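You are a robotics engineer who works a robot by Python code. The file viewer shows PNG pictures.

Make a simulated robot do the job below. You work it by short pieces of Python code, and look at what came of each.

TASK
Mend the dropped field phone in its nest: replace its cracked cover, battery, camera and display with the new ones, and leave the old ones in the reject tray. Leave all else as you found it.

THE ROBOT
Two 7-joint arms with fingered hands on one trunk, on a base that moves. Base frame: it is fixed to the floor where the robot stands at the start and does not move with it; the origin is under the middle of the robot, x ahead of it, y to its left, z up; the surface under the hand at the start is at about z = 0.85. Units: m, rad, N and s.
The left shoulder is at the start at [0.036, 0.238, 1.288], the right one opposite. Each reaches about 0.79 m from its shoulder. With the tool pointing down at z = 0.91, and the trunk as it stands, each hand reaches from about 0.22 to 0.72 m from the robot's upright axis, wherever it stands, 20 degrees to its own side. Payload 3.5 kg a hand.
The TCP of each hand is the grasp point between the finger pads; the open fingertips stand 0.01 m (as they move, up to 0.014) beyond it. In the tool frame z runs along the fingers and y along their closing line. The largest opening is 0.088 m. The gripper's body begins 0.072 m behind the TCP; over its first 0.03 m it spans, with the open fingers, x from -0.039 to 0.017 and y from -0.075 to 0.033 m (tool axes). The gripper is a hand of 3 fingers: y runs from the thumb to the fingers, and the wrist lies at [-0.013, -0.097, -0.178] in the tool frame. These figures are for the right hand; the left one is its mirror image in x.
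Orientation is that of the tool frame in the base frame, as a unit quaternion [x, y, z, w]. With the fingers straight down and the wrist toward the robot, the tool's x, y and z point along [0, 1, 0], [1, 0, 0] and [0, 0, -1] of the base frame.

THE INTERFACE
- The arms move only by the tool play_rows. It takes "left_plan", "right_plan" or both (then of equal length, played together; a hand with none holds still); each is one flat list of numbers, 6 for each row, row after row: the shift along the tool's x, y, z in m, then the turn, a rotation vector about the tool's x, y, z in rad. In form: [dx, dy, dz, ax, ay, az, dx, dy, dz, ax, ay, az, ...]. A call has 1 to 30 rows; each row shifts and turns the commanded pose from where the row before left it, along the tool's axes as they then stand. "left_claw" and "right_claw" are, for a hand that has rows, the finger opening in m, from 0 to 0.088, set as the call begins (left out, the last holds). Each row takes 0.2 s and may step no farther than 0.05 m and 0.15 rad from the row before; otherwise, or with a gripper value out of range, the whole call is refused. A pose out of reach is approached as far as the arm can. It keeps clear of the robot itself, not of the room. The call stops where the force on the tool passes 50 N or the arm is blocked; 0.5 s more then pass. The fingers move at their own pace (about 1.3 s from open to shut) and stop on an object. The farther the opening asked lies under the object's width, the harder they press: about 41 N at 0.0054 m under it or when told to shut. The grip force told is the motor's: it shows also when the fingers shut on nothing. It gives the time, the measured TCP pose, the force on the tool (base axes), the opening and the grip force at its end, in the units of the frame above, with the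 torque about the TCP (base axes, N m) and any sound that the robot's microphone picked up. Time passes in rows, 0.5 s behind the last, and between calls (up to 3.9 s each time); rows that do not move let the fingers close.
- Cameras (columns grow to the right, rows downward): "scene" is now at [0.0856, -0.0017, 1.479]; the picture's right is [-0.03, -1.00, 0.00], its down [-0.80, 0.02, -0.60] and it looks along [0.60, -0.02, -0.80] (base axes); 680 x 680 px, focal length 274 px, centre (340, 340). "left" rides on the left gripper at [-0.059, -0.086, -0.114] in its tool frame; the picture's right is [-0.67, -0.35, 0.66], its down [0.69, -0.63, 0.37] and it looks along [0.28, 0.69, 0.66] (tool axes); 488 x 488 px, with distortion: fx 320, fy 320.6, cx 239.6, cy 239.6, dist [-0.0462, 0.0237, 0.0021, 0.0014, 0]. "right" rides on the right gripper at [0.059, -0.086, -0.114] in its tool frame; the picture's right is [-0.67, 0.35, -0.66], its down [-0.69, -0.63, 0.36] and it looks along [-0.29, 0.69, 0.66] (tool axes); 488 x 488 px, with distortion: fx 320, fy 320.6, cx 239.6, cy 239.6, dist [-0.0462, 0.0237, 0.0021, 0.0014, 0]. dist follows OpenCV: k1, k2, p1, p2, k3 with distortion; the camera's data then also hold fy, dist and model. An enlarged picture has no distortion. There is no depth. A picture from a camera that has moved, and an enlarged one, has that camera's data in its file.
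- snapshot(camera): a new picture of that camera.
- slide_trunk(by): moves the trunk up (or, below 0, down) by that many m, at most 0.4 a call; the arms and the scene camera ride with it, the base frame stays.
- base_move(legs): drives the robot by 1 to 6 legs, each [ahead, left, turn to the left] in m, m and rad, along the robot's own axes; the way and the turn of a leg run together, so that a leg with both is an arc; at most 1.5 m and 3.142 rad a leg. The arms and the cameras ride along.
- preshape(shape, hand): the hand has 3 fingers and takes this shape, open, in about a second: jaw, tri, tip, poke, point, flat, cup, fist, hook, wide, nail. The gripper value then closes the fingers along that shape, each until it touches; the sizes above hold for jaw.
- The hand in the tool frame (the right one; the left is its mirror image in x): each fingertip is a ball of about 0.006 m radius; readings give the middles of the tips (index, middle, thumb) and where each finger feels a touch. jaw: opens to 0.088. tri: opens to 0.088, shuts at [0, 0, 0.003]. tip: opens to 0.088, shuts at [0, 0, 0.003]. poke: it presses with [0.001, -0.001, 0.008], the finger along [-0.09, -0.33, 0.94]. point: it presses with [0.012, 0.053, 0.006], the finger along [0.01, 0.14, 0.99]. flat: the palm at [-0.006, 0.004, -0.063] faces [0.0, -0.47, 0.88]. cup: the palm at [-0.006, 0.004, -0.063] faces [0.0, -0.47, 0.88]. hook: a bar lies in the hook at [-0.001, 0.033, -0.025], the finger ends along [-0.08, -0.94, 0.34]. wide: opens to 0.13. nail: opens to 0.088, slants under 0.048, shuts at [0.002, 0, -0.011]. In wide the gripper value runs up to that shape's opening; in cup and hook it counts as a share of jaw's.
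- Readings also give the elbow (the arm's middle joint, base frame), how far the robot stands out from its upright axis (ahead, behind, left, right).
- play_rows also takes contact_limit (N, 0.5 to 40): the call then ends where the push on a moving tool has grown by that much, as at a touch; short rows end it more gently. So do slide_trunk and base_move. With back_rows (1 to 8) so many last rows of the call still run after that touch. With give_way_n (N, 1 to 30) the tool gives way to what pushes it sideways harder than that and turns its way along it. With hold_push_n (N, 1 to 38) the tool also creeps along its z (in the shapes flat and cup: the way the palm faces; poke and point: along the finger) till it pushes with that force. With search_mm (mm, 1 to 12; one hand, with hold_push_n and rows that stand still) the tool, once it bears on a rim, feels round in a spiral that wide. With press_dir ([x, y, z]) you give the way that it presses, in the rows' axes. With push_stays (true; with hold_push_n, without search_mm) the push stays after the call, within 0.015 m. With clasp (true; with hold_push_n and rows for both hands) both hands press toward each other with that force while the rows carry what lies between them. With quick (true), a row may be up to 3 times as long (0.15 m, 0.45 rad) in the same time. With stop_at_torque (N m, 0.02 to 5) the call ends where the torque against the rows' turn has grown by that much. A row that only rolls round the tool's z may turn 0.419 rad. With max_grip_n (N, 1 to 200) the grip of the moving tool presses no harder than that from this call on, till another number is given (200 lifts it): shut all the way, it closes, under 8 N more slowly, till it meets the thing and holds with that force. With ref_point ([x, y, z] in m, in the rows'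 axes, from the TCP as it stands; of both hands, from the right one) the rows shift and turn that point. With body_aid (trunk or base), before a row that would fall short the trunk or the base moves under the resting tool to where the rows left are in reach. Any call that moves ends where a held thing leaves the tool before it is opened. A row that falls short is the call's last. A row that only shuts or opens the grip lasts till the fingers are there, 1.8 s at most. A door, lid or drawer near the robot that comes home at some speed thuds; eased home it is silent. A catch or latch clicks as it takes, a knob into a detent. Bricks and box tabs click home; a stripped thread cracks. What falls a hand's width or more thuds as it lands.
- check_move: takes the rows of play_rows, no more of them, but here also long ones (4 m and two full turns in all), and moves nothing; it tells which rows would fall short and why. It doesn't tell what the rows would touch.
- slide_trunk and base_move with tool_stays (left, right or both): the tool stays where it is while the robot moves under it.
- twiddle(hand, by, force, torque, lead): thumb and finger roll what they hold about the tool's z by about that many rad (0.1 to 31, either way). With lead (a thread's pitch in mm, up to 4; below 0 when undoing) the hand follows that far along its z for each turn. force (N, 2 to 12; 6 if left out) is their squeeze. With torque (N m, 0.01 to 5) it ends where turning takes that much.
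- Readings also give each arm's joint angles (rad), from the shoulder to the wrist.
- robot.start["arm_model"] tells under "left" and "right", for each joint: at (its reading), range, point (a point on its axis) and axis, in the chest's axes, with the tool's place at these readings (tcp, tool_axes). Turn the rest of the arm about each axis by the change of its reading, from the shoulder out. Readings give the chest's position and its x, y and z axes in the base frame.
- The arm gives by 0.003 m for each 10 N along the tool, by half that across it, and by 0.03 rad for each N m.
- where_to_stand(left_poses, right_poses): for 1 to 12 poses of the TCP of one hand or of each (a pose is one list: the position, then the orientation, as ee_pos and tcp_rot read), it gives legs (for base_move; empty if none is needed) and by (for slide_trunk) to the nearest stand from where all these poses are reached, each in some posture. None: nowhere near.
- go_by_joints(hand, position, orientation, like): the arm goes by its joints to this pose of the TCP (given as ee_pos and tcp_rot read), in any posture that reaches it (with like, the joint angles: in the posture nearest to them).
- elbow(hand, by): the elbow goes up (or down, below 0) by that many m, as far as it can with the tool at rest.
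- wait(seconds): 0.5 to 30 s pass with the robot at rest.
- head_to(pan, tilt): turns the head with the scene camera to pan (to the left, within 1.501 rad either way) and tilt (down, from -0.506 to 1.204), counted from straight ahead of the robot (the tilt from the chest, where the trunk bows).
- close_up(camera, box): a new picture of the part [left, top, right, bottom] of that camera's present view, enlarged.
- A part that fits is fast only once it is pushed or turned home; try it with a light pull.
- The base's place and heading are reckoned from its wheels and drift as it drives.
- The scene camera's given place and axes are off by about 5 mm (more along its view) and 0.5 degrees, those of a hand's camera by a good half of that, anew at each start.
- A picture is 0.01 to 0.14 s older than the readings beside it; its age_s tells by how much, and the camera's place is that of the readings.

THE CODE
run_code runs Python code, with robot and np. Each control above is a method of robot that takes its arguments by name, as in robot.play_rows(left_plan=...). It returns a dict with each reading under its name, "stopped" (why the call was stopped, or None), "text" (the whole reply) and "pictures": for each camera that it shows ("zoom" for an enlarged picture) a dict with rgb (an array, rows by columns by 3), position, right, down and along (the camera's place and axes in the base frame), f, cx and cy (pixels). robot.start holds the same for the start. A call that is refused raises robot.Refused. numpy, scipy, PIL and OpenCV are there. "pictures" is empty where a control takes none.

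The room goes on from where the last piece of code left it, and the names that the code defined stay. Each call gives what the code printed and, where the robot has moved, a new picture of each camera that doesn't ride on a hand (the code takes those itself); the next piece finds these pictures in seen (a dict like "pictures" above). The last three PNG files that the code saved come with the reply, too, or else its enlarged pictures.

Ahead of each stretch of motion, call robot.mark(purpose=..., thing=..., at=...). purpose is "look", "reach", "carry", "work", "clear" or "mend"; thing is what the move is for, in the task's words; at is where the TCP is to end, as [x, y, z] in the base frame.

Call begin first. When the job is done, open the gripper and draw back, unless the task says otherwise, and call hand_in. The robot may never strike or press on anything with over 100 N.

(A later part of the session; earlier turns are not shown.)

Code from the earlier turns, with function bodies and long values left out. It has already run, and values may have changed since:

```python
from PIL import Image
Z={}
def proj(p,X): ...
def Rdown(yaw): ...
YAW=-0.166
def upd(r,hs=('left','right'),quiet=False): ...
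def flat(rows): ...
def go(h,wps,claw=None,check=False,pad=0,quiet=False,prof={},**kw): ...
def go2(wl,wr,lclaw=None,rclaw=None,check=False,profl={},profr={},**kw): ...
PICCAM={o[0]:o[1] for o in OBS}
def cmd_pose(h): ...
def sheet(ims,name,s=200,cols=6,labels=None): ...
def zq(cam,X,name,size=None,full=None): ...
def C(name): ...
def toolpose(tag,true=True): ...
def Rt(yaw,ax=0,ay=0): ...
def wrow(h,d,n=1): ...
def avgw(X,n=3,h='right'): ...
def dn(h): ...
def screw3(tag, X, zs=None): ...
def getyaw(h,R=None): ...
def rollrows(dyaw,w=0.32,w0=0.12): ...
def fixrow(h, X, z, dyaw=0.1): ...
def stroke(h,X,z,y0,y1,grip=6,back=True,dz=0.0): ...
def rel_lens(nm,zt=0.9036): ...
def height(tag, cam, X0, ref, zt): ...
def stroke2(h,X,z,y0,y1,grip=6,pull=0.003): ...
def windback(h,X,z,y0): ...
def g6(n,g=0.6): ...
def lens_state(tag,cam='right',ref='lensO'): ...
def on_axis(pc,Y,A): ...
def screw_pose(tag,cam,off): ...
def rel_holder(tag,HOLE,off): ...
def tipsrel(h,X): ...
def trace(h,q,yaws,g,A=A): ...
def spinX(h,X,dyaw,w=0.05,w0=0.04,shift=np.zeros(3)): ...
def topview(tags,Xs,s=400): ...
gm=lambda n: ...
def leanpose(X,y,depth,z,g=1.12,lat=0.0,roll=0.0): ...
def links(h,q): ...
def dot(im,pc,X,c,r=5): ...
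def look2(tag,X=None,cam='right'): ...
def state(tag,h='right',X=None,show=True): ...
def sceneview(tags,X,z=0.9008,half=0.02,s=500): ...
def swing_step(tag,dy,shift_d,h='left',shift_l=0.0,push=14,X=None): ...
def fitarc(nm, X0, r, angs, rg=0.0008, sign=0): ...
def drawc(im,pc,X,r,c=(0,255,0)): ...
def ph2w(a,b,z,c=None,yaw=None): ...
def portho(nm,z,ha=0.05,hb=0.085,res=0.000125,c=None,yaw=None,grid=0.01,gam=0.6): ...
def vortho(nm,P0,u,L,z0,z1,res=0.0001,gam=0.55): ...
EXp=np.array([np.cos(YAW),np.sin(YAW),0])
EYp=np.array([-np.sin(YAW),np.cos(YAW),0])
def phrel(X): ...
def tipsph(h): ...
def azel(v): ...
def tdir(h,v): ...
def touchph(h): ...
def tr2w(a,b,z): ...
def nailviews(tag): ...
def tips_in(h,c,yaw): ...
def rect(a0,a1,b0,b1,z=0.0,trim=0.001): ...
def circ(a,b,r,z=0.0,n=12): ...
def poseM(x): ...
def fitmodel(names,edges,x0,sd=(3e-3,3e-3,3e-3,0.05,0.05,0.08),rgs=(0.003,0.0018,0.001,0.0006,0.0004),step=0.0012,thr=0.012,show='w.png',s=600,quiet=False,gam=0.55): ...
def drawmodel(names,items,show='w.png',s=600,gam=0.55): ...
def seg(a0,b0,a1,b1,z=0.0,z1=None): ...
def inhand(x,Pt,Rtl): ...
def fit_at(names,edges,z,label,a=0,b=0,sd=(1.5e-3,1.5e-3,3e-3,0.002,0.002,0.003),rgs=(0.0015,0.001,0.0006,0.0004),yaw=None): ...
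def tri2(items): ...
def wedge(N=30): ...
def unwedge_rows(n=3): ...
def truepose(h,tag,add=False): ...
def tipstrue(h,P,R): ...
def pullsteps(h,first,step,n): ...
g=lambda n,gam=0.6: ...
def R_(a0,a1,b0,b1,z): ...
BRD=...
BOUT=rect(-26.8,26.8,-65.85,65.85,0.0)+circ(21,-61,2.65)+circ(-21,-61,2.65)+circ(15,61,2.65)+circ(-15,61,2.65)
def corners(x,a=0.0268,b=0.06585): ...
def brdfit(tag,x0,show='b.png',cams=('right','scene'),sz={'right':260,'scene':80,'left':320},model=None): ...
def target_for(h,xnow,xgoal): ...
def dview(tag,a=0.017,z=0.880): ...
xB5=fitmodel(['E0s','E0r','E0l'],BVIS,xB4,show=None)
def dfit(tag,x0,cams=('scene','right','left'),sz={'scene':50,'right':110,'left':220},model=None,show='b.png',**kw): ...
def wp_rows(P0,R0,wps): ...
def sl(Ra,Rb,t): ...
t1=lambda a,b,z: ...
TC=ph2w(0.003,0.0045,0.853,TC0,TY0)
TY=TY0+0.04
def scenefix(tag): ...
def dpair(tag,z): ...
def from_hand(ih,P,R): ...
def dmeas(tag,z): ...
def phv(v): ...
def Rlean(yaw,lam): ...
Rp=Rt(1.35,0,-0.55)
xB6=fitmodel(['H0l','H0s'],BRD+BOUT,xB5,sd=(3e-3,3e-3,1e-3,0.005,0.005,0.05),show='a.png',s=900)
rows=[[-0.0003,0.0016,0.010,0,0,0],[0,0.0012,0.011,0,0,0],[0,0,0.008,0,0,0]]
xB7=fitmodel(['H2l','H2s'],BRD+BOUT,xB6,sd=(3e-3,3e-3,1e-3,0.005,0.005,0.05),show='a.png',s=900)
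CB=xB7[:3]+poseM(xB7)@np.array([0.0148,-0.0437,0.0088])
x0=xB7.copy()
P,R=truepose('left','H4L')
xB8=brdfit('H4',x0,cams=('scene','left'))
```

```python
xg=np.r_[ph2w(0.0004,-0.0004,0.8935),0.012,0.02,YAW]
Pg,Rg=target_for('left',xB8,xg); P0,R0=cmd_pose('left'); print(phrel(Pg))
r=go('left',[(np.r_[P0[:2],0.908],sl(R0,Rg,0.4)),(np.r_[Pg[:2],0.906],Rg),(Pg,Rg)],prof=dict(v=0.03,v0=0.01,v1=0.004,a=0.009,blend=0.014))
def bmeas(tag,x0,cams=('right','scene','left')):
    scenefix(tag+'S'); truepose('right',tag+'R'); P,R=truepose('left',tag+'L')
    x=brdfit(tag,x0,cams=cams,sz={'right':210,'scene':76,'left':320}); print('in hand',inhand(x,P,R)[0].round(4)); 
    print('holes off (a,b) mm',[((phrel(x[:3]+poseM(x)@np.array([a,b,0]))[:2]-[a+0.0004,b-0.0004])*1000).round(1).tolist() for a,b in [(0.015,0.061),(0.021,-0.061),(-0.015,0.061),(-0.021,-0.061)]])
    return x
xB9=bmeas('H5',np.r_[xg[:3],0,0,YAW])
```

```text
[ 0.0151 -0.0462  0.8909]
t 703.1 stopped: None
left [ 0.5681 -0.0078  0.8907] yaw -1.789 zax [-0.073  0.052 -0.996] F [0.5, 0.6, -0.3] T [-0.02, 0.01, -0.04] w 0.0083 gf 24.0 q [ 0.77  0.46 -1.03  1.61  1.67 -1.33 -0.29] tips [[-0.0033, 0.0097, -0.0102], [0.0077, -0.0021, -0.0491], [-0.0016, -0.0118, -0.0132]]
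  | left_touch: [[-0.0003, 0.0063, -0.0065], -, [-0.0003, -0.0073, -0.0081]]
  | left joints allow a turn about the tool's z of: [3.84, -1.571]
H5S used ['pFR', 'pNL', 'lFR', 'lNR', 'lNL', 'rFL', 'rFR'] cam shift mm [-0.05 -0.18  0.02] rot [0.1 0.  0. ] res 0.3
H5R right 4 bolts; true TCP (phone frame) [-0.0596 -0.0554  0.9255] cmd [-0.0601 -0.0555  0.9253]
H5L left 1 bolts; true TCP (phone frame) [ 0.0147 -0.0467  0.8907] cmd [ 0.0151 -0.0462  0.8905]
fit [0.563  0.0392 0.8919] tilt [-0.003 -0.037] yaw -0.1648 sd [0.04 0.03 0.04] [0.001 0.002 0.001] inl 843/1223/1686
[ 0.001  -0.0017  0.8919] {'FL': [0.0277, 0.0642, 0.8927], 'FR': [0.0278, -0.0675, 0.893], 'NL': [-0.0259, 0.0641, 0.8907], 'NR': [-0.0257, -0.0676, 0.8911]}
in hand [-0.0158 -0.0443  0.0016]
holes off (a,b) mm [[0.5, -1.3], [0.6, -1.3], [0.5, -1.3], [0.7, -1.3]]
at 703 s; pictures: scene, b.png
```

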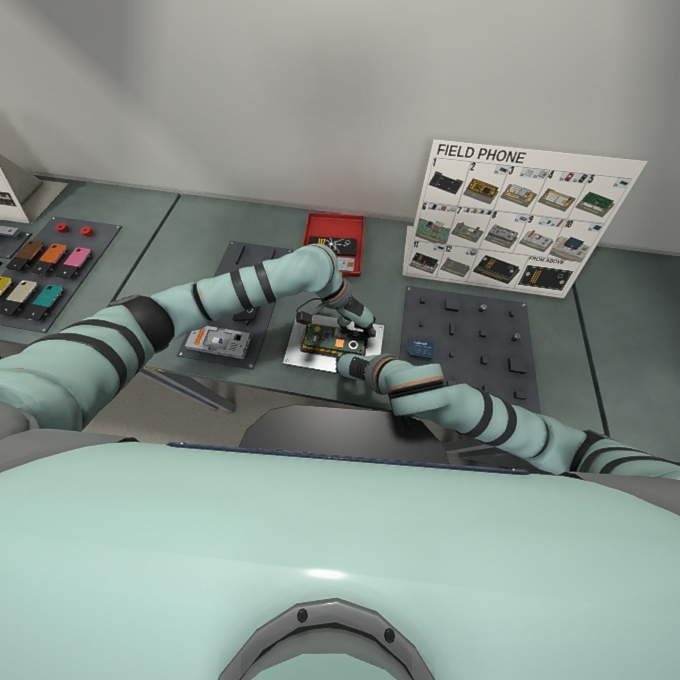

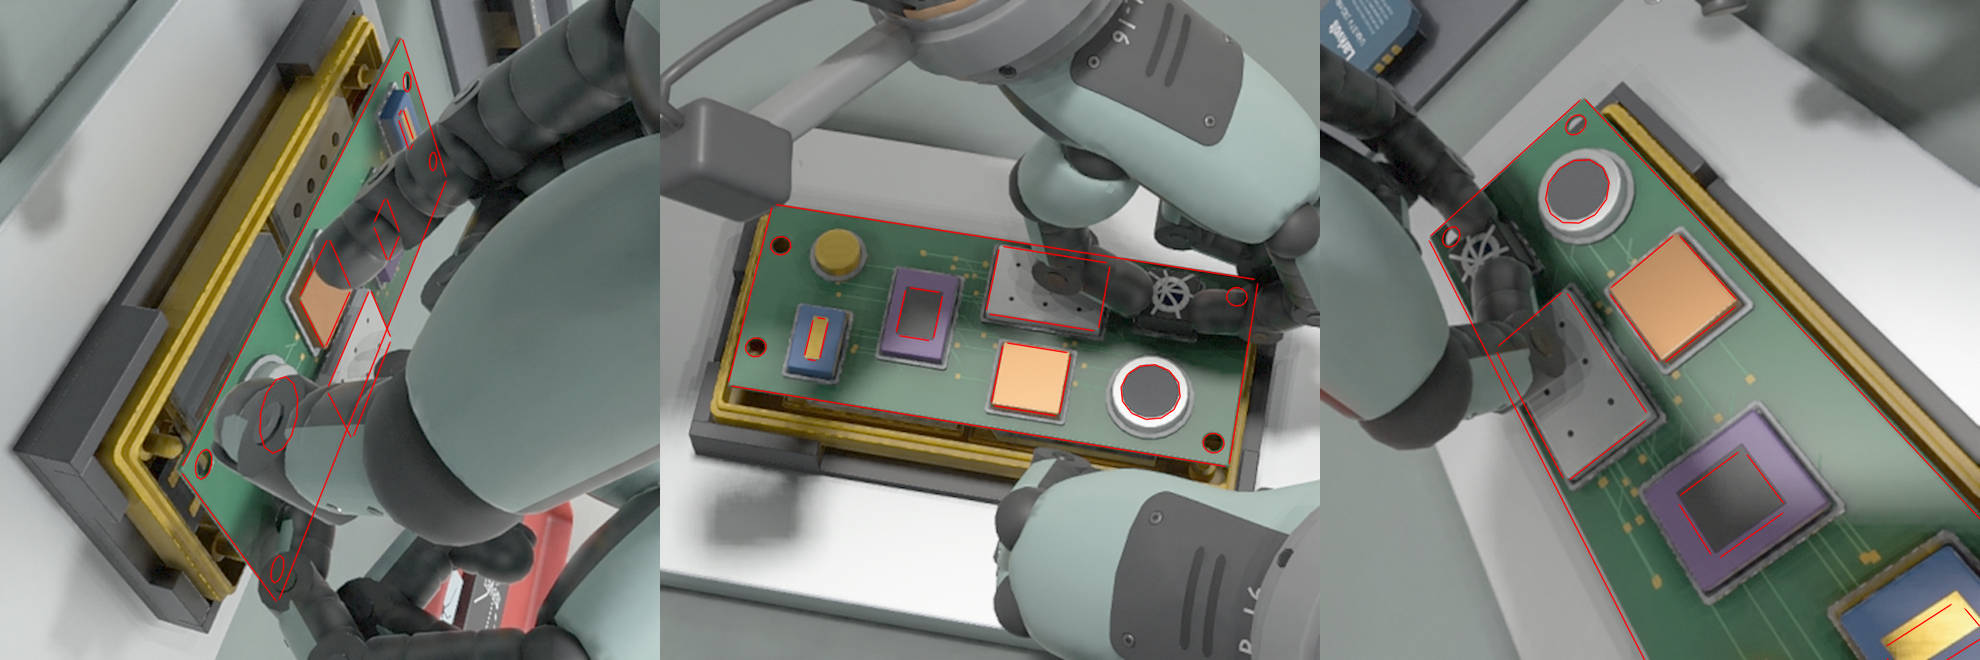

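```python
r=upd(robot.play_rows(left_plan=wrow('left',-0.0005*EXp+0.0011*EYp+[0,0,-0.0045],2)),('left',),True)
x0=xB9.copy(); x0[:3]+=-0.0005*EXp+0.0011*EYp+[0,0,-0.0045]
xB10=bmeas('H6',x0)
```

```text
H6S used ['pFR', 'pNL', 'lFR', 'lNR', 'lNL', 'rFL', 'rFR'] cam shift mm [-0.03 -0.2   0.02] rot [ 0.1 -0.   0. ] res 0.3
H6R right 4 bolts; true TCP (phone frame) [-0.0596 -0.0554  0.9255] cmd [-0.0601 -0.0555  0.9253]
H6L left 1 bolts; true TCP (phone frame) [ 0.0139 -0.0469  0.8868] cmd [ 0.0146 -0.045   0.8859]
fit [0.562  0.0388 0.8879] tilt [-0.002 -0.038] yaw -0.1641 sd [0.04 0.04 0.04] [0.001 0.002 0.001] inl 914/1231/1686
[ 0.     -0.0023  0.8879] {'FL': [0.0267, 0.0636, 0.8887], 'FR': [0.0269, -0.0681, 0.889], 'NL': [-0.0269, 0.0635, 0.8867], 'NR': [-0.0267, -0.0682, 0.887]}
in hand [-0.016  -0.0439  0.0017]
holes off (a,b) mm [[-0.5, -1.8], [-0.3, -1.8], [-0.5, -1.9], [-0.3, -1.9]]
at 704 s; pictures: scene, b.png
```

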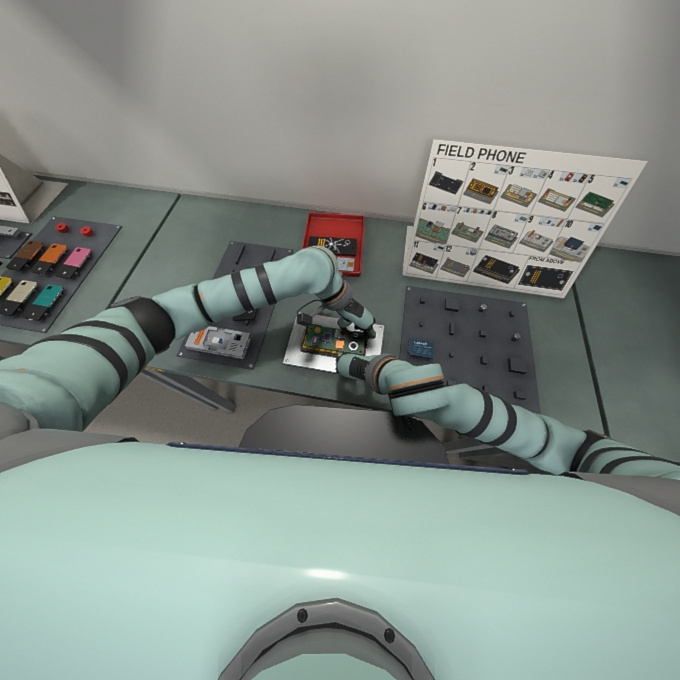

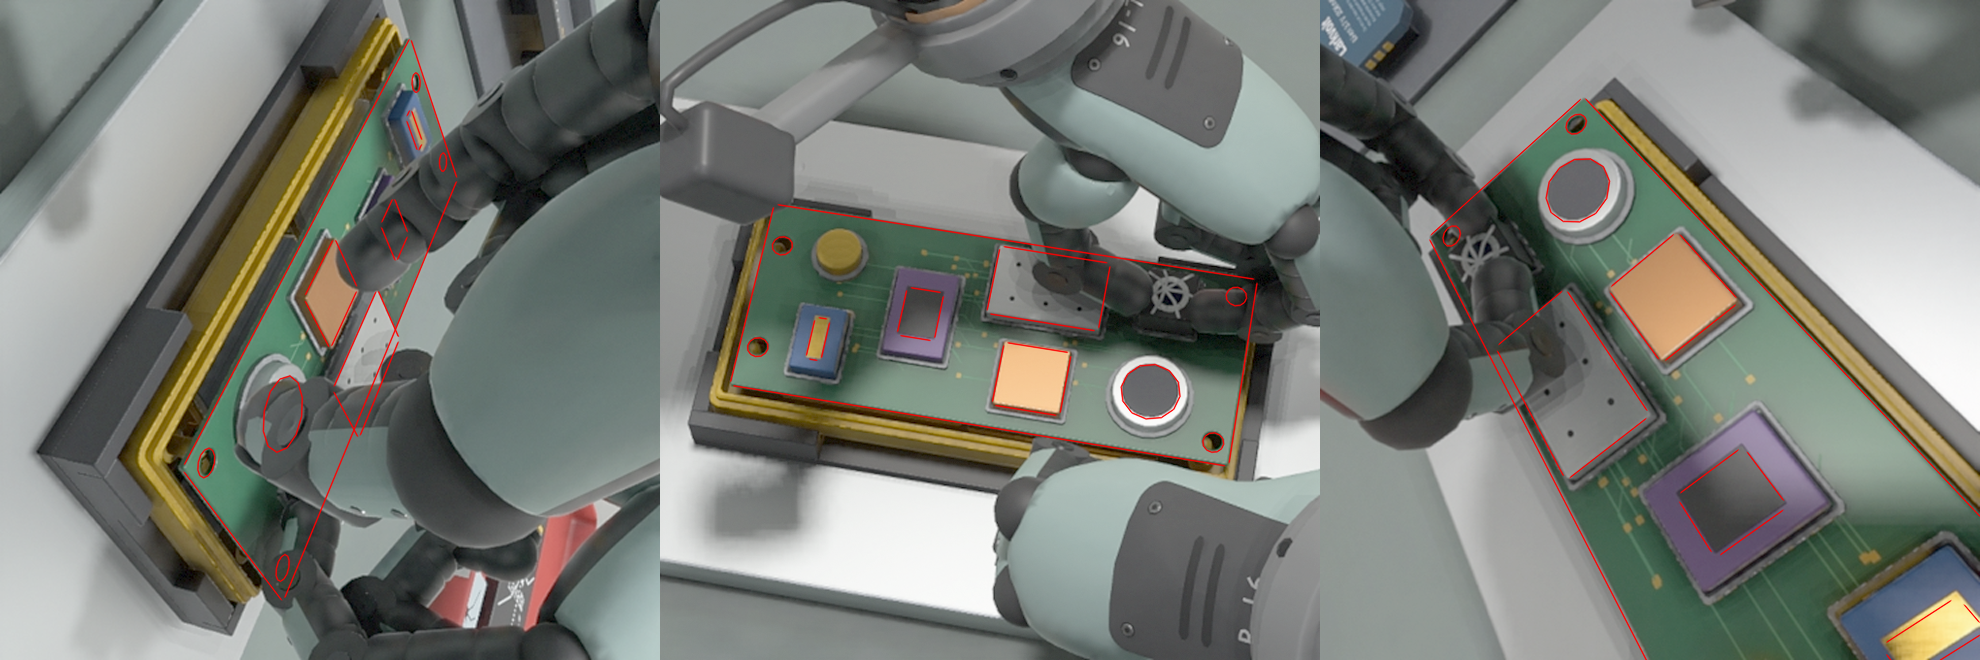

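```python
r=upd(robot.play_rows(left_plan=wrow('left',0.0002*EXp+0.0011*EYp+[0,0,-0.0015],1)),('left',),True)
x0=xB10.copy(); x0[:3]+=0.0013*EYp+[0,0,-0.0015]
xB11=bmeas('H7',x0)
```

```text
H7S used ['pFR', 'pNL', 'lFR', 'lNR', 'lNL', 'rFL', 'rFR'] cam shift mm [ 0.01 -0.11  0.08] rot [0.  0.2 0.1] res 0.3
H7R right 4 bolts; true TCP (phone frame) [-0.0596 -0.0554  0.9255] cmd [-0.0601 -0.0555  0.9253]
H7L left 1 bolts; true TCP (phone frame) [ 0.0155 -0.045   0.8853] cmd [ 0.0148 -0.044   0.8845]
fit [0.5638 0.0406 0.8865] tilt [-0.005 -0.032] yaw -0.1648 sd [0.03 0.03 0.04] [0.001 0.002 0.001] inl 949/1221/1686
[ 0.0015 -0.0002  0.8865] {'FL': [0.0282, 0.0657, 0.887], 'FR': [0.0284, -0.066, 0.8877], 'NL': [-0.0253, 0.0656, 0.8853], 'NR': [-0.0252, -0.0661, 0.886]}
in hand [-0.0161 -0.044   0.0016]
holes off (a,b) mm [[1.0, 0.2], [1.2, 0.2], [1.1, 0.2], [1.2, 0.2]]
at 704 s; pictures: scene, b.png
```

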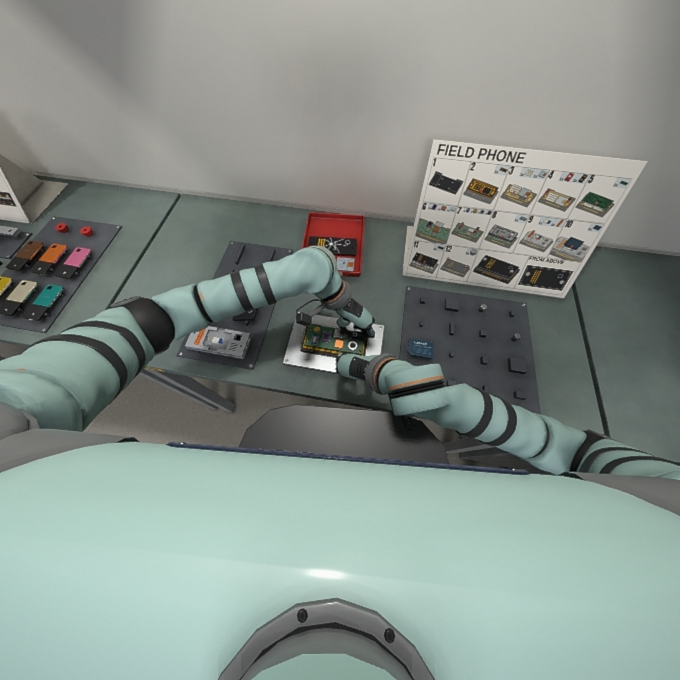

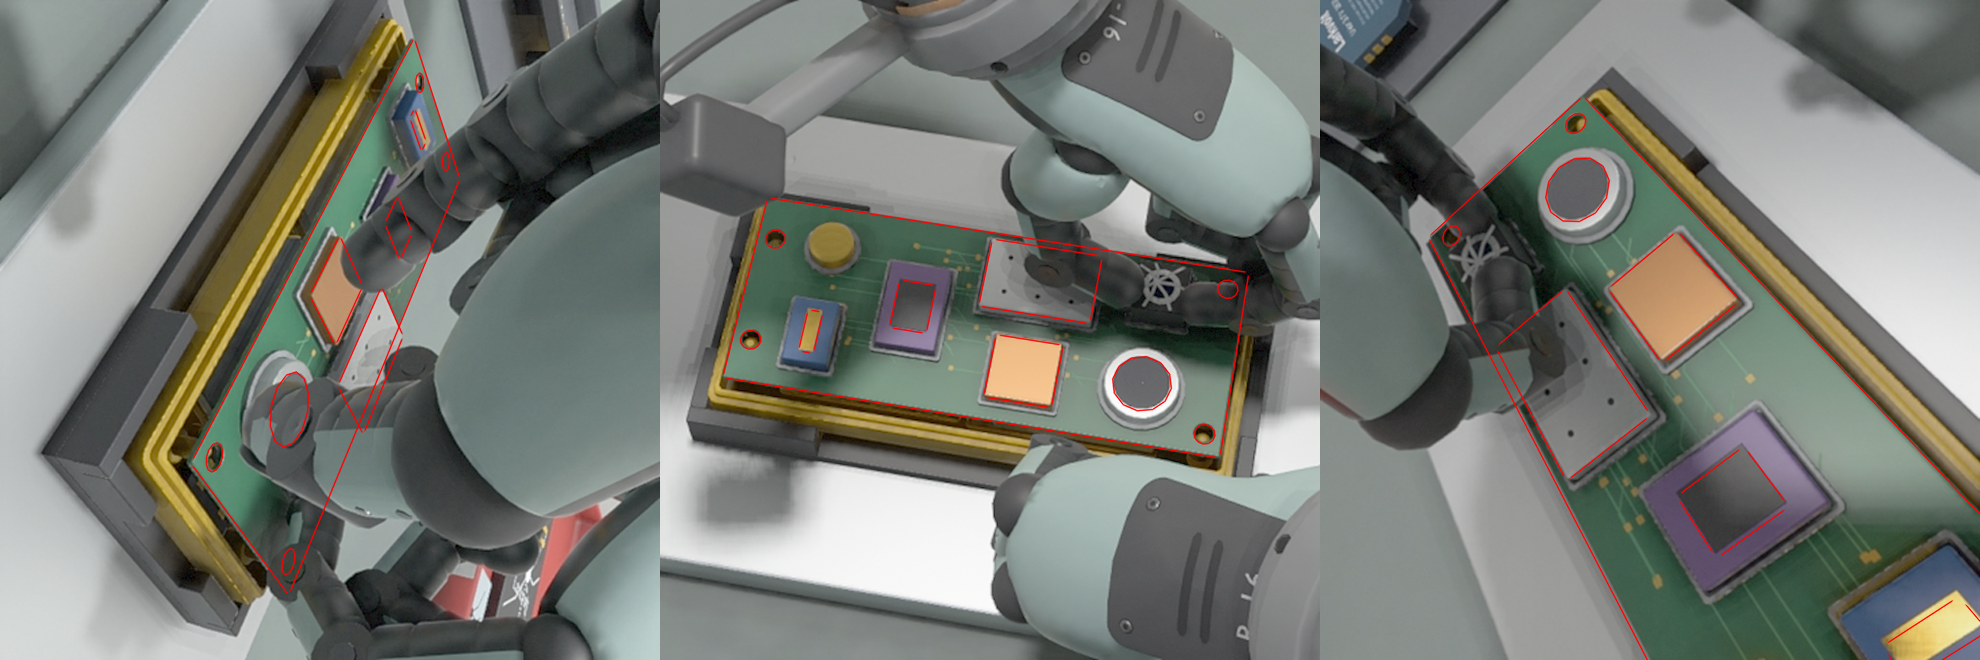

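```python
r=upd(robot.play_rows(left_plan=wrow('left',-0.0002*EXp+0.0002*EYp+[0,0,-0.004],2)+wrow('left',[0,0,-0.006],3),contact_limit=2.5),('left',))
xB12=bmeas('H8',np.r_[ph2w(0.0004,-0.0004,0.8803),0,-0.01,YAW])
```

```text
t 705.5 stopped: stopped in row 3 (left hand): the force on the tool changed by as much as was asked; the commanded pose now lies on the row's line, as far along as the tool got
left [ 0.5696 -0.0054  0.8831] yaw -1.789 zax [-0.073  0.052 -0.996] F [-2.0, -0.1, -1.0] T [-0.05, -0.02, -0.02] w 0.0083 gf 23.2 q [ 0.76  0.45 -1.03  1.6   1.67 -1.32 -0.32] tips [[-0.0033, 0.0097, -0.0102], [0.0077, -0.0021, -0.0491], [-0.0023, -0.0117, -0.0124]]
  | left_touch: [[-0.0001, 0.0062, -0.0074], -, [-0.0005, -0.0079, -0.008]]
  | left joints allow a turn about the tool's z of: [3.665, -1.571]
  | stopped in row 3 (left hand): the force on the tool changed by as much as was asked; the commanded pose now lies on the row's line, as far along as the tool got
H8S used ['pFR', 'pNL', 'lFR', 'lNR', 'lNL', 'rFL', 'rFR'] cam shift mm [ 0.   -0.2   0.01] rot [0.1 0.1 0. ] res 0.3
H8R right 4 bolts; true TCP (phone frame) [-0.0597 -0.0554  0.9256] cmd [-0.0601 -0.0556  0.9251]
H8L left 1 bolts; true TCP (phone frame) [ 0.0151 -0.0453  0.8834] cmd [ 0.0146 -0.0437  0.8824]
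fit [0.5629 0.0406 0.8835] tilt [-0.001 -0.08 ] yaw -0.1663 sd [0.04 0.04 0.06] [0.001 0.002 0.001] inl 634/1073/1686
[ 0.0006 -0.0004  0.8835] {'FL': [0.0274, 0.0654, 0.8856], 'FR': [0.0273, -0.0663, 0.8858], 'NL': [-0.0261, 0.0654, 0.8813], 'NR': [-0.0261, -0.0663, 0.8815]}
in hand [-0.0165 -0.0441  0.0026]
holes off (a,b) mm [[0.2, -0.0], [0.1, -0.0], [0.3, -0.0], [0.3, -0.0]]
at 706 s; pictures: scene, b.png
```

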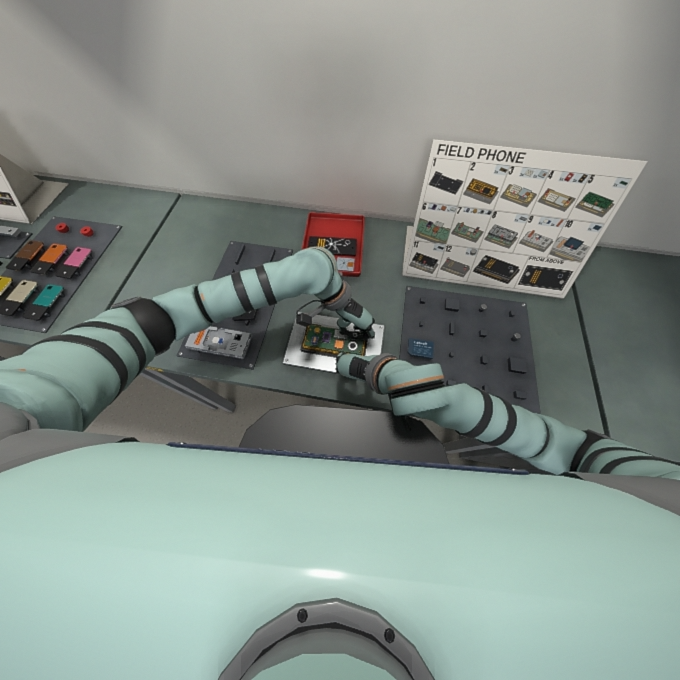

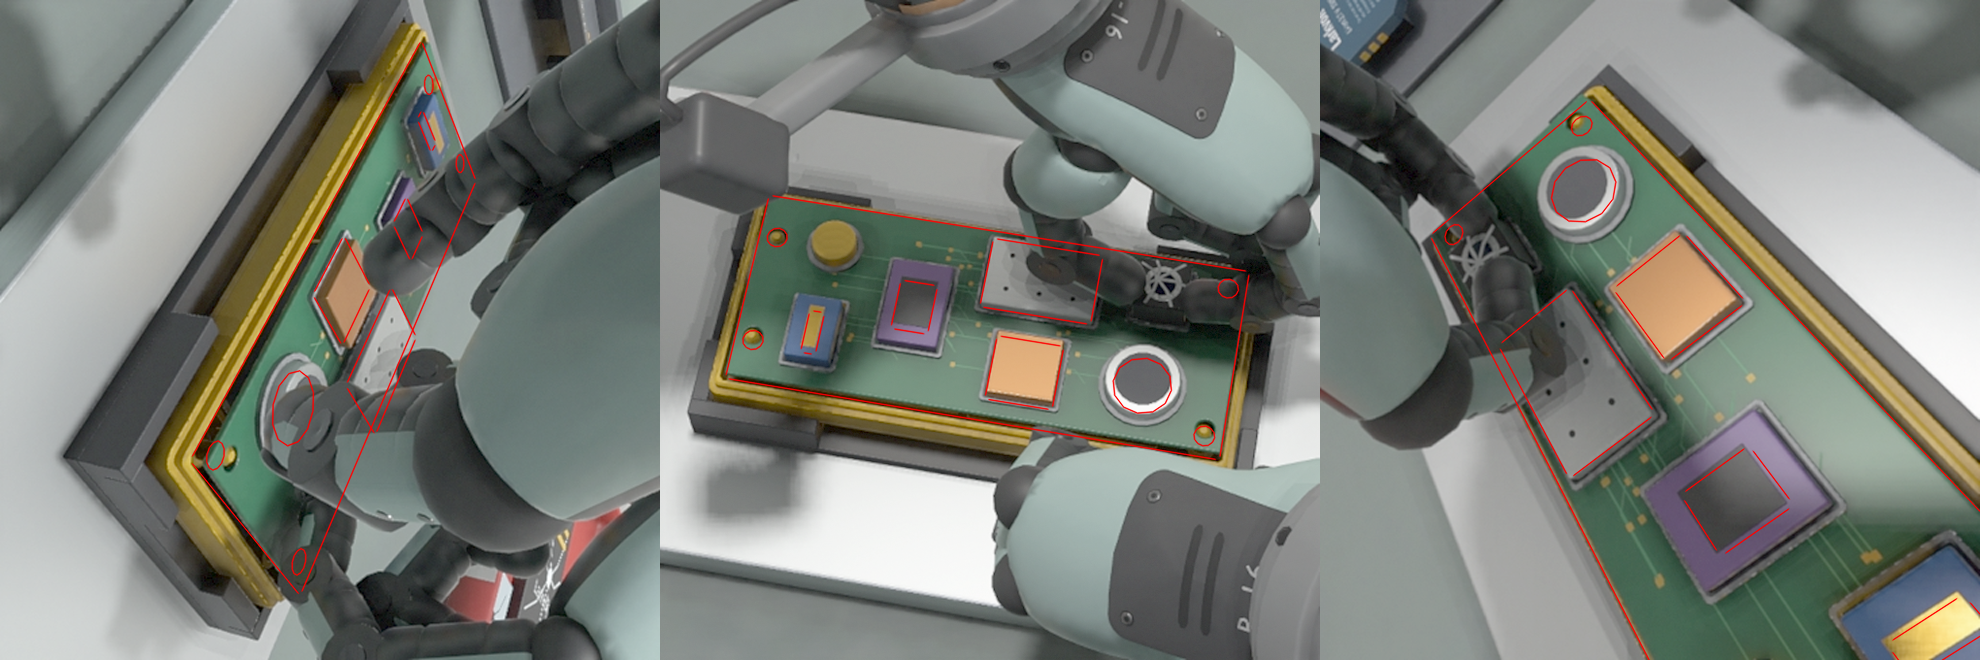

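```python
r=upd(robot.play_rows(left_plan=wrow('left',-0.0007*EXp+[0,0,-0.002],1)+wrow('left',[0,0,-0.006],3),contact_limit=4),('left',))
P,R=truepose('left','H9L'); xp=from_hand(inhand(xB11,*toolpose('H7L')),P,R); print(phrel(xp[:3]).round(4))
xp[3:5]*=0.5
xB12=bmeas('H9',xp)
```

```text
t 707.0 stopped: stopped in row 4 (left hand): the force on the tool changed by as much as was asked; the commanded pose now lies on the row's line, as far along as the tool got
left [ 0.568  -0.0051  0.8767] yaw -1.789 zax [-0.073  0.052 -0.996] F [-0.5, -1.1, 1.4] T [-0.03, -0.03, -0.01] w 0.0084 gf 24.1 q [ 0.75  0.45 -1.04  1.58  1.66 -1.31 -0.33] tips [[-0.0033, 0.0097, -0.0102], [0.0077, -0.0021, -0.0491], [-0.0023, -0.0117, -0.0124]]
  | left_touch: [[-0.0004, 0.0058, -0.0076], -, [-0.0007, -0.0074, -0.0076]]
  | left joints allow a turn about the tool's z of: [3.665, -1.571]
  | stopped in row 4 (left hand): the force on the tool changed by as much as was asked; the commanded pose now lies on the row's line, as far along as the tool got
H9L left 1 bolts; true TCP (phone frame) [ 0.0148 -0.045   0.8772] cmd [ 0.0142 -0.0436  0.8761]
[ 0.0008 -0.0003  0.8784]
H9S used ['pFR', 'pNL', 'lFR', 'lNR', 'lNL', 'rFL', 'rFR'] cam shift mm [-0.03 -0.22  0.02] rot [0.1 0.  0. ] res 0.3
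H9R right 4 bolts; true TCP (phone frame) [-0.0595 -0.0554  0.9255] cmd [-0.0601 -0.0556  0.9252]
H9L left 1 bolts; true TCP (phone frame) [ 0.0149 -0.045   0.8772] cmd [ 0.0142 -0.0436  0.8761]
fit [0.5622 0.041  0.8806] tilt [ 0.016 -0.038] yaw -0.1469 sd [0.04 0.04 0.06] [0.001 0.002 0.001] inl 819/1172/1686
[-0.0002 -0.0001  0.8806] {'FL': [0.0253, 0.0662, 0.8827], 'FR': [0.0279, -0.0654, 0.8805], 'NL': [-0.0282, 0.0652, 0.8806], 'NR': [-0.0257, -0.0664, 0.8785]}
in hand [-0.0174 -0.0442 -0.0005]
holes off (a,b) mm [[-1.8, 0.6], [0.6, 0.7], [-1.8, 0.0], [0.6, -0.1]]
at 707 s; pictures: scene, b.png
```

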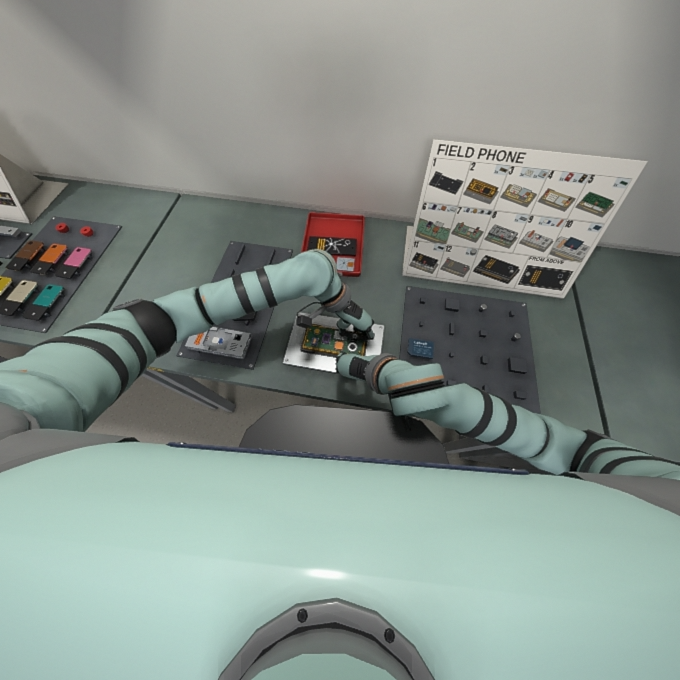

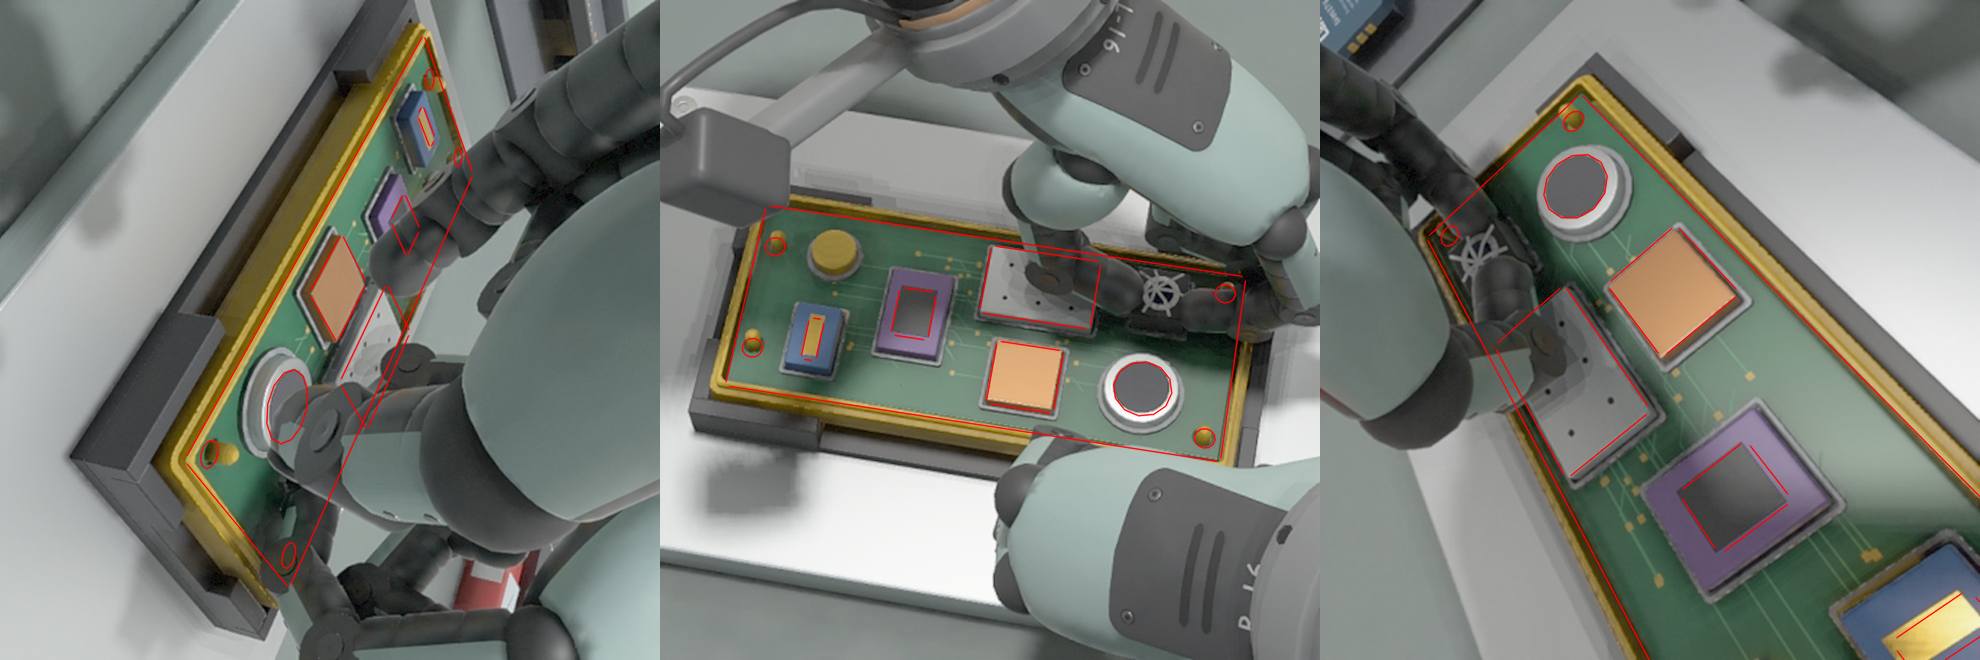

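```python
PP=ph2w(-0.0085,-0.028,0.899)
W=[(ph2w(-0.022,-0.032,0.912),Rp),(PP,Rp)]
go('right',W+[(PP-[0,0,0.006],Rp)],check=True)
```

```text
5 every row is in reach
right fingertips at the last pose, as now bent (base frame): [[0.555, 0.031, 0.89], [0.535, 0.015, 0.93], [0.547, -0.003, 0.891]]
at 707 s; pictures: scene
```

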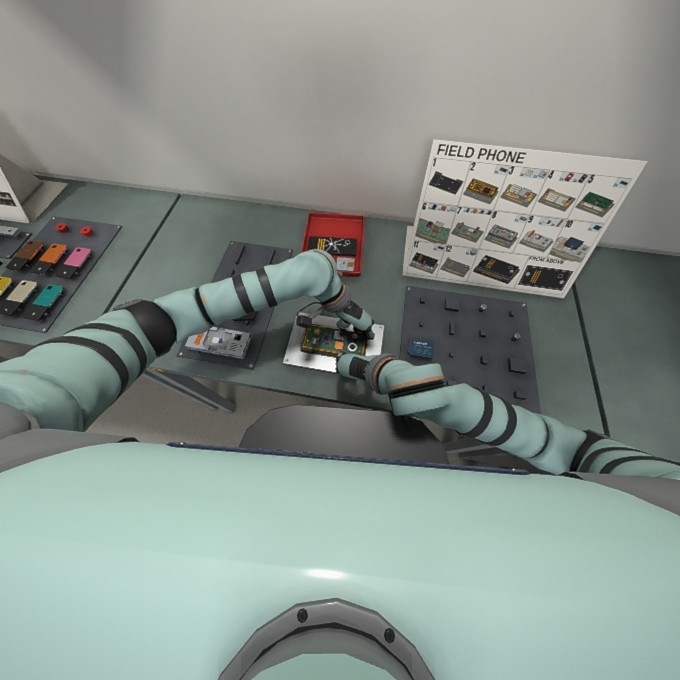

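```python
robot.mark(purpose='work',thing='circuit board, pressed home and held down',at=[float(x) for x in PP-[0,0,0.005]])
r=go('right',W,prof=dict(v=0.025,v0=0.008,v1=0.004,a=0.008,blend=0.01),quiet=True)
print(tipsph('right'),tipsph('left'))
r=upd(robot.play_rows(right_plan=wrow('right',[0,0,-0.005],2)+[0.]*6*5,hold_push_n=18,press_dir=dn('right'),push_stays=True))
print(tipsph('right'),touchph('right'),tipsph('left'),touchph('left'))
def cview(tag,X=None,sz=(130,110,45)):
    X=ph2w(0.012,-0.042,0.886) if X is None else X
    nm=[tag+c[0] for c,s in zip(('left','right','scene'),sz) if zq(c,X,tag+c[0],size=s) is not None]
    sheet([g(n,0.5) for n in nm],'w.png',s=660,cols=3); return nm
cview('I0',sz=(170,170,60))
```

```text
[[-0.0067 -0.0127  0.8961]
 [-0.0233 -0.0315  0.9355]
 [-0.009  -0.0481  0.8963]] [[ 0.0102 -0.0546  0.8868]
 [ 0.0249 -0.0449  0.925 ]
 [ 0.0125 -0.0334  0.8897]]
t 710.4 stopped: None
left [ 0.5677 -0.0051  0.8766] yaw -1.789 zax [-0.073  0.052 -0.996] F [0.8, 0.8, 0.6] T [-0.02, 0.01, -0.01] w 0.0083 gf 24.0 q [ 0.75  0.44 -1.04  1.58  1.66 -1.31 -0.34] tips [[-0.0033, 0.0097, -0.0102], [0.0077, -0.0021, -0.0491], [-0.0023, -0.0117, -0.0124]]
right [0.5472 0.0139 0.8928] yaw 1.349 zax [ 0.514 -0.114 -0.85 ] F [-0.5, -2.0, 19.2] T [-0.01, -0.05, 0.08] w 0.0206 gf 0.1 q [ 0.37  0.47 -1.07  2.08  0.45 -1.23  0.1 ] tips [[0.0, 0.0163, 0.0029], [-0.0065, -0.0031, -0.0407], [-0.0026, -0.0174, 0.0022]]
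  | left_mean force: [1.92, 0.67, 1.09]
  | left_touch: [[0.001, 0.0059, -0.0071], -, [-0.0009, -0.0082, -0.0085]]
  | right_mean force: [-0.26, -1.13, 20.44]
  | right_touch: [[0.0015, 0.0181, 0.0099], -, [0.0003, -0.0202, 0.0106]]
  | right joints allow a turn about the tool's z of: [0.873, -1.571]
[[-0.008  -0.0131  0.8904]
 [-0.0265 -0.0316  0.9308]
 [-0.0081 -0.0469  0.8922]] [array([-0.0055, -0.0114,  0.8836]), None, array([-0.0063, -0.0497,  0.8836])] [[ 0.0099 -0.0546  0.8867]
 [ 0.0246 -0.0449  0.9249]
 [ 0.0122 -0.0334  0.8896]] [array([ 0.0141, -0.0509,  0.8834]), None, array([ 0.0131, -0.0368,  0.8854])]
at 710 s; pictures: scene, w.png
```

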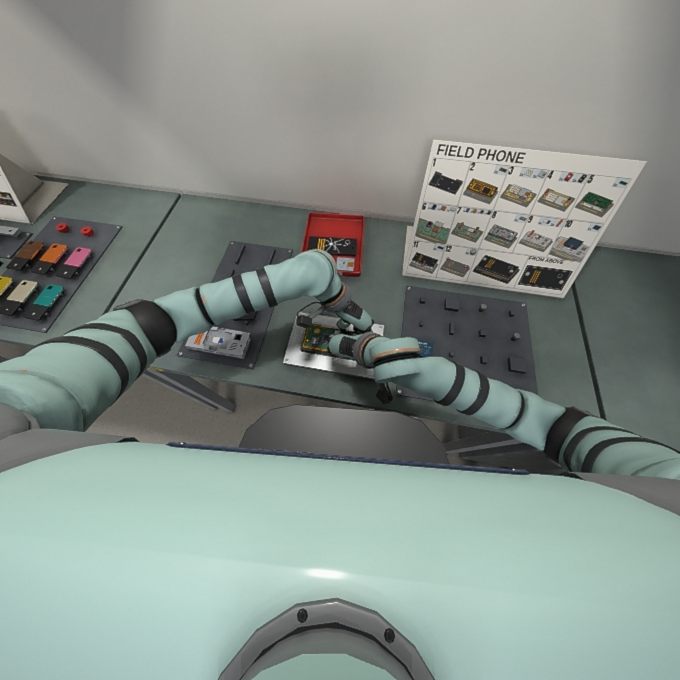

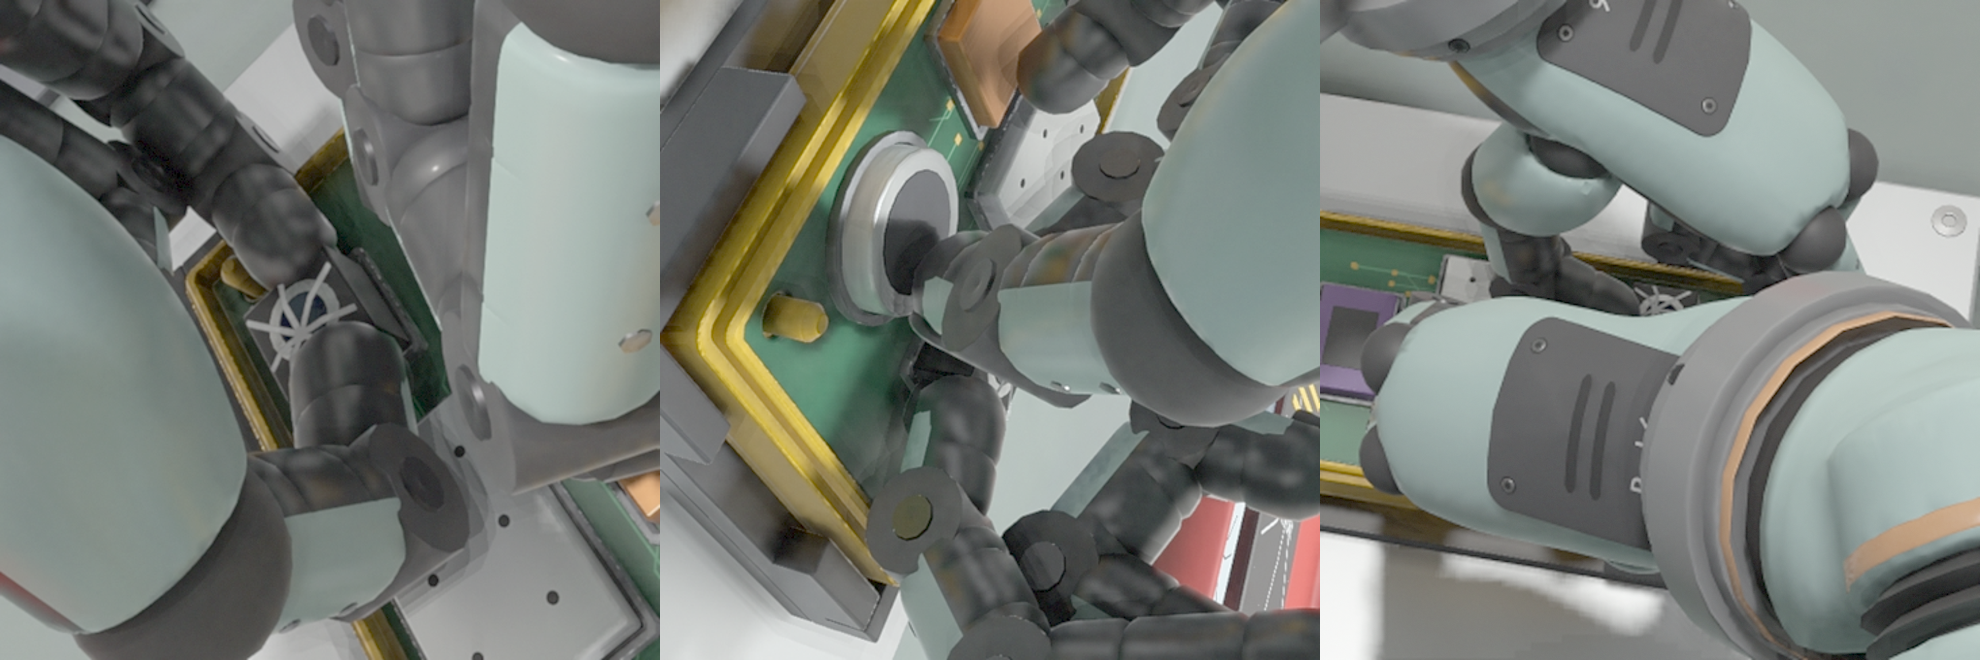

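```python
robot.mark(purpose='work',thing='old camera, out of its socket',at=[float(x) for x in ph2w(0.0145,-0.044,0.886)])
r=pullsteps('left',0.004,0.002,3)
print(touchph('left'),r['right_wrist_force'],r['left_grip_width'])
cview('I1',sz=(170,170,60))
```

```text
0 F [0.5, -0.1, -0.3] z 0.8786 tips [0.0109, -0.0536, 0.8887] [0.0129, -0.032, 0.8904] ['heard: pop'] None
[array([ 0.0138, -0.0505,  0.8842]), None, array([ 0.0134, -0.0366,  0.8864])] [1.6, -1.9, 17.5] 0.0078
at 712 s; pictures: scene, w.png
```

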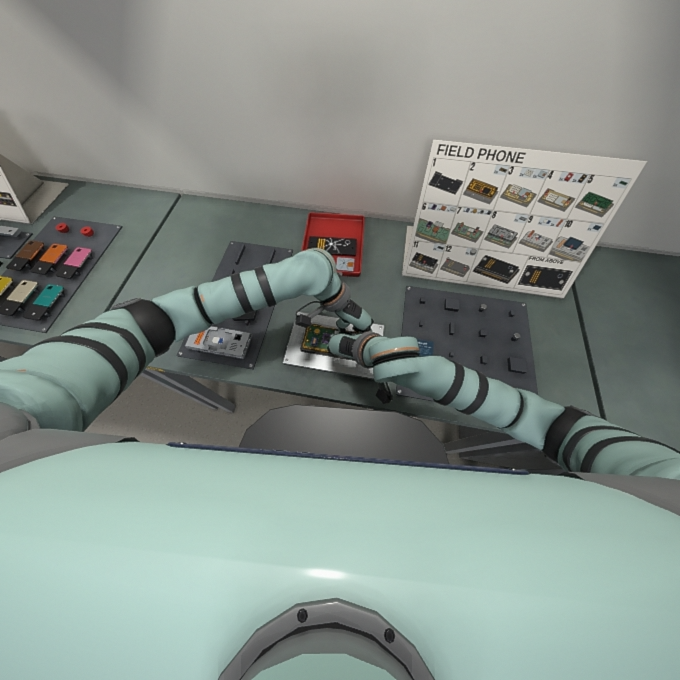

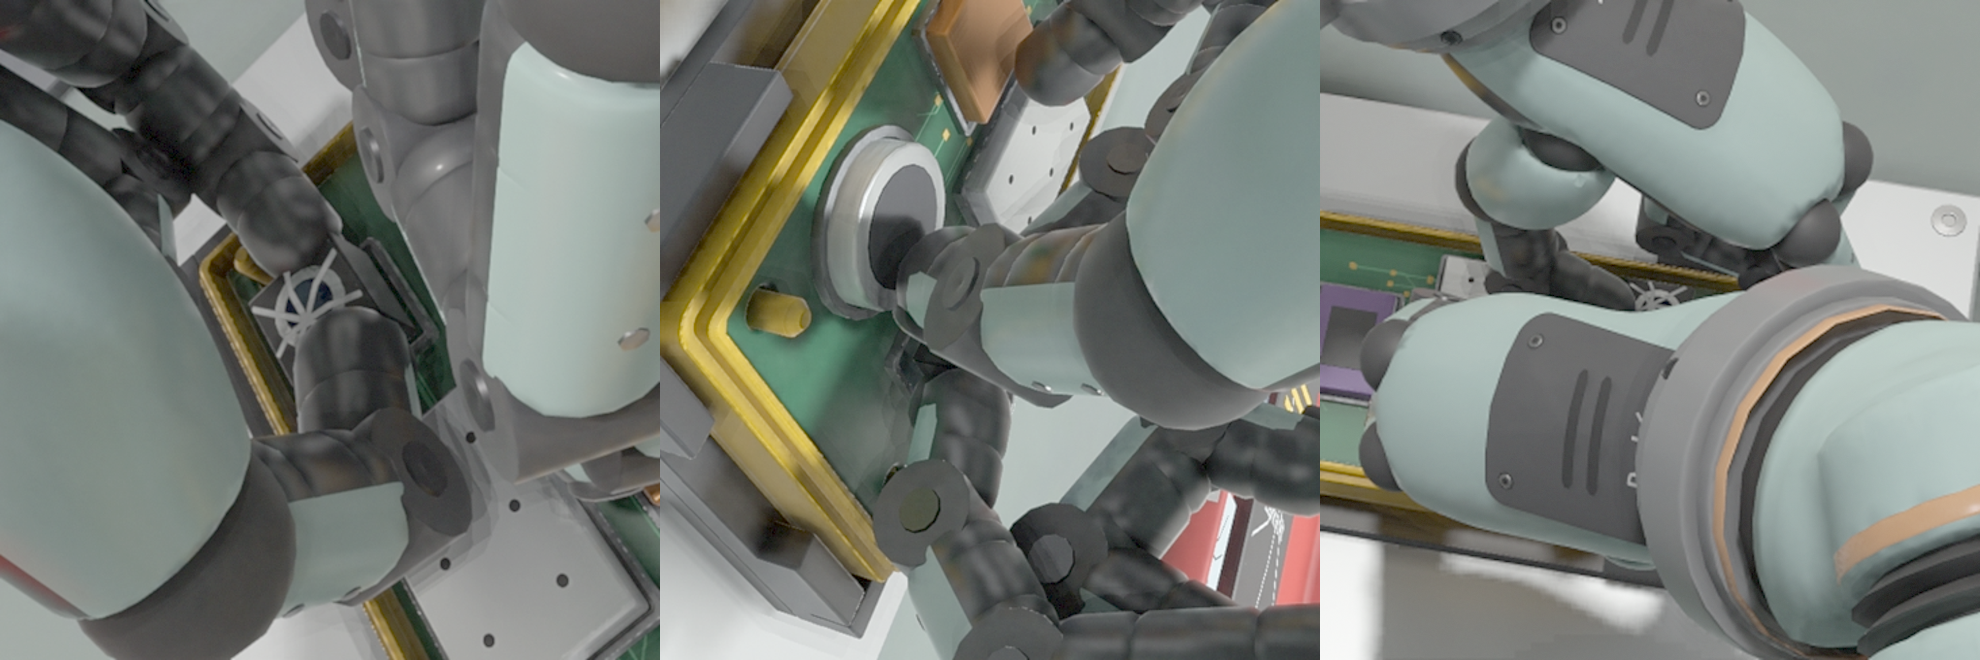

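```python
zq('scene',tr2w(-0.04,0,0.855),'T6',size=80)
Image.fromarray(portho('T6',0.8545,ha=0.13,hb=0.11,res=0.00025,c=TC,yaw=TY,grid=0.02)).save('a.png')
NC=np.array([0.4805,-0.1467,0.876])
PL,RL=cmd_pose('left'); PR,RR_=cmd_pose('right')
Rg=Rt(TY,0.05,0); Pg=tr2w(-0.070,-0.013,0.882)
WL=[(PL+[0.002,0,0.016],RL),(PL+[0.03,0.003,0.026],sl(RL,Rg,0.05)),(np.r_[Pg[:2],0.900],Rg),(Pg,Rg)]
WR=[(PR+[-0.004,0,0.012],RR_),(PR+[-0.02,-0.02,0.035],RR_),(NC+[0,0.01,0.05],Rdown(1.35)),(NC+[0,0,0.024],Rdown(1.35))]
go2(WL,WR,check=True)
print([k for k in Z if PICCAM.get(k,'scene')=='scene' and Z[k]['f']>1200 and np.all(np.abs(proj(C(k),NC)[0]-340)<300)])
```

```text
19 every row is in reach
left fingertips at the last pose, as now bent (base frame): [[0.829, 0.049, 0.891], [0.82, 0.06, 0.931], [0.807, 0.051, 0.894]]
right fingertips at the last pose, as now bent (base frame): [[0.486, -0.129, 0.896], [0.487, -0.151, 0.94], [0.478, -0.165, 0.898]]
['rightmat', 'rightmat_b', 's8_pFR', 's8_pNR', 's8_rNL', 's37', 's65_pFR', 's65_pNR', 's65_rNL', 'Q14_pFR', 'Q14_pNR', 'Q14_rNL', 'R2_pFR', 'R2_pNR', 'R2_rNL', 'T2_pFR', 'T2_pNR', 'T2_rNL', 'U3_pFR', 'U3_pNR', 'U3_rNL', 'U7_pFR', 'U7_pNR', 'U7_rNL', 'V1_pFR', 'V1_pNR', 'V1_rNL', 'N1S_pFR', 'N1S_pNR', 'N1S_rNL', 'N4S_pFR', 'N4S_pNR', 'N4S_rNL', 'N5S_pFR', 'N5S_pNR', 'N5S_rNL', 'N6S_pFR', 'N6S_pNR', 'N6S_rNL', 'N7S_pFR', 'N7S_pNR', 'N7S_rNL', 'N8S_pFR', 'N8S_pNR', 'N8S_rNL', 'N10S_pFR', 'N10S_pNR', 'N10S_rNL', 'G0S_pFR', 'G0S_pNR', 'G0S_rNL', 'H3S_pFR', 'H3S_pNR', 'H3S_rNL', 'H5S_pFR', 'H5S_pNR', 'H5S_rNL', 'H6S_pFR', 'H6S_pNR', 'H6S_rNL', 'H7S_pFR', 'H7S_pNR', 'H7S_rNL', 'H8S_pFR', 'H8S_pNR', 'H8S_rNL', 'H9S_pFR', 'H9S_pNR', 'H9S_rNL']
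at 712 s; pictures: scene, a.png
```

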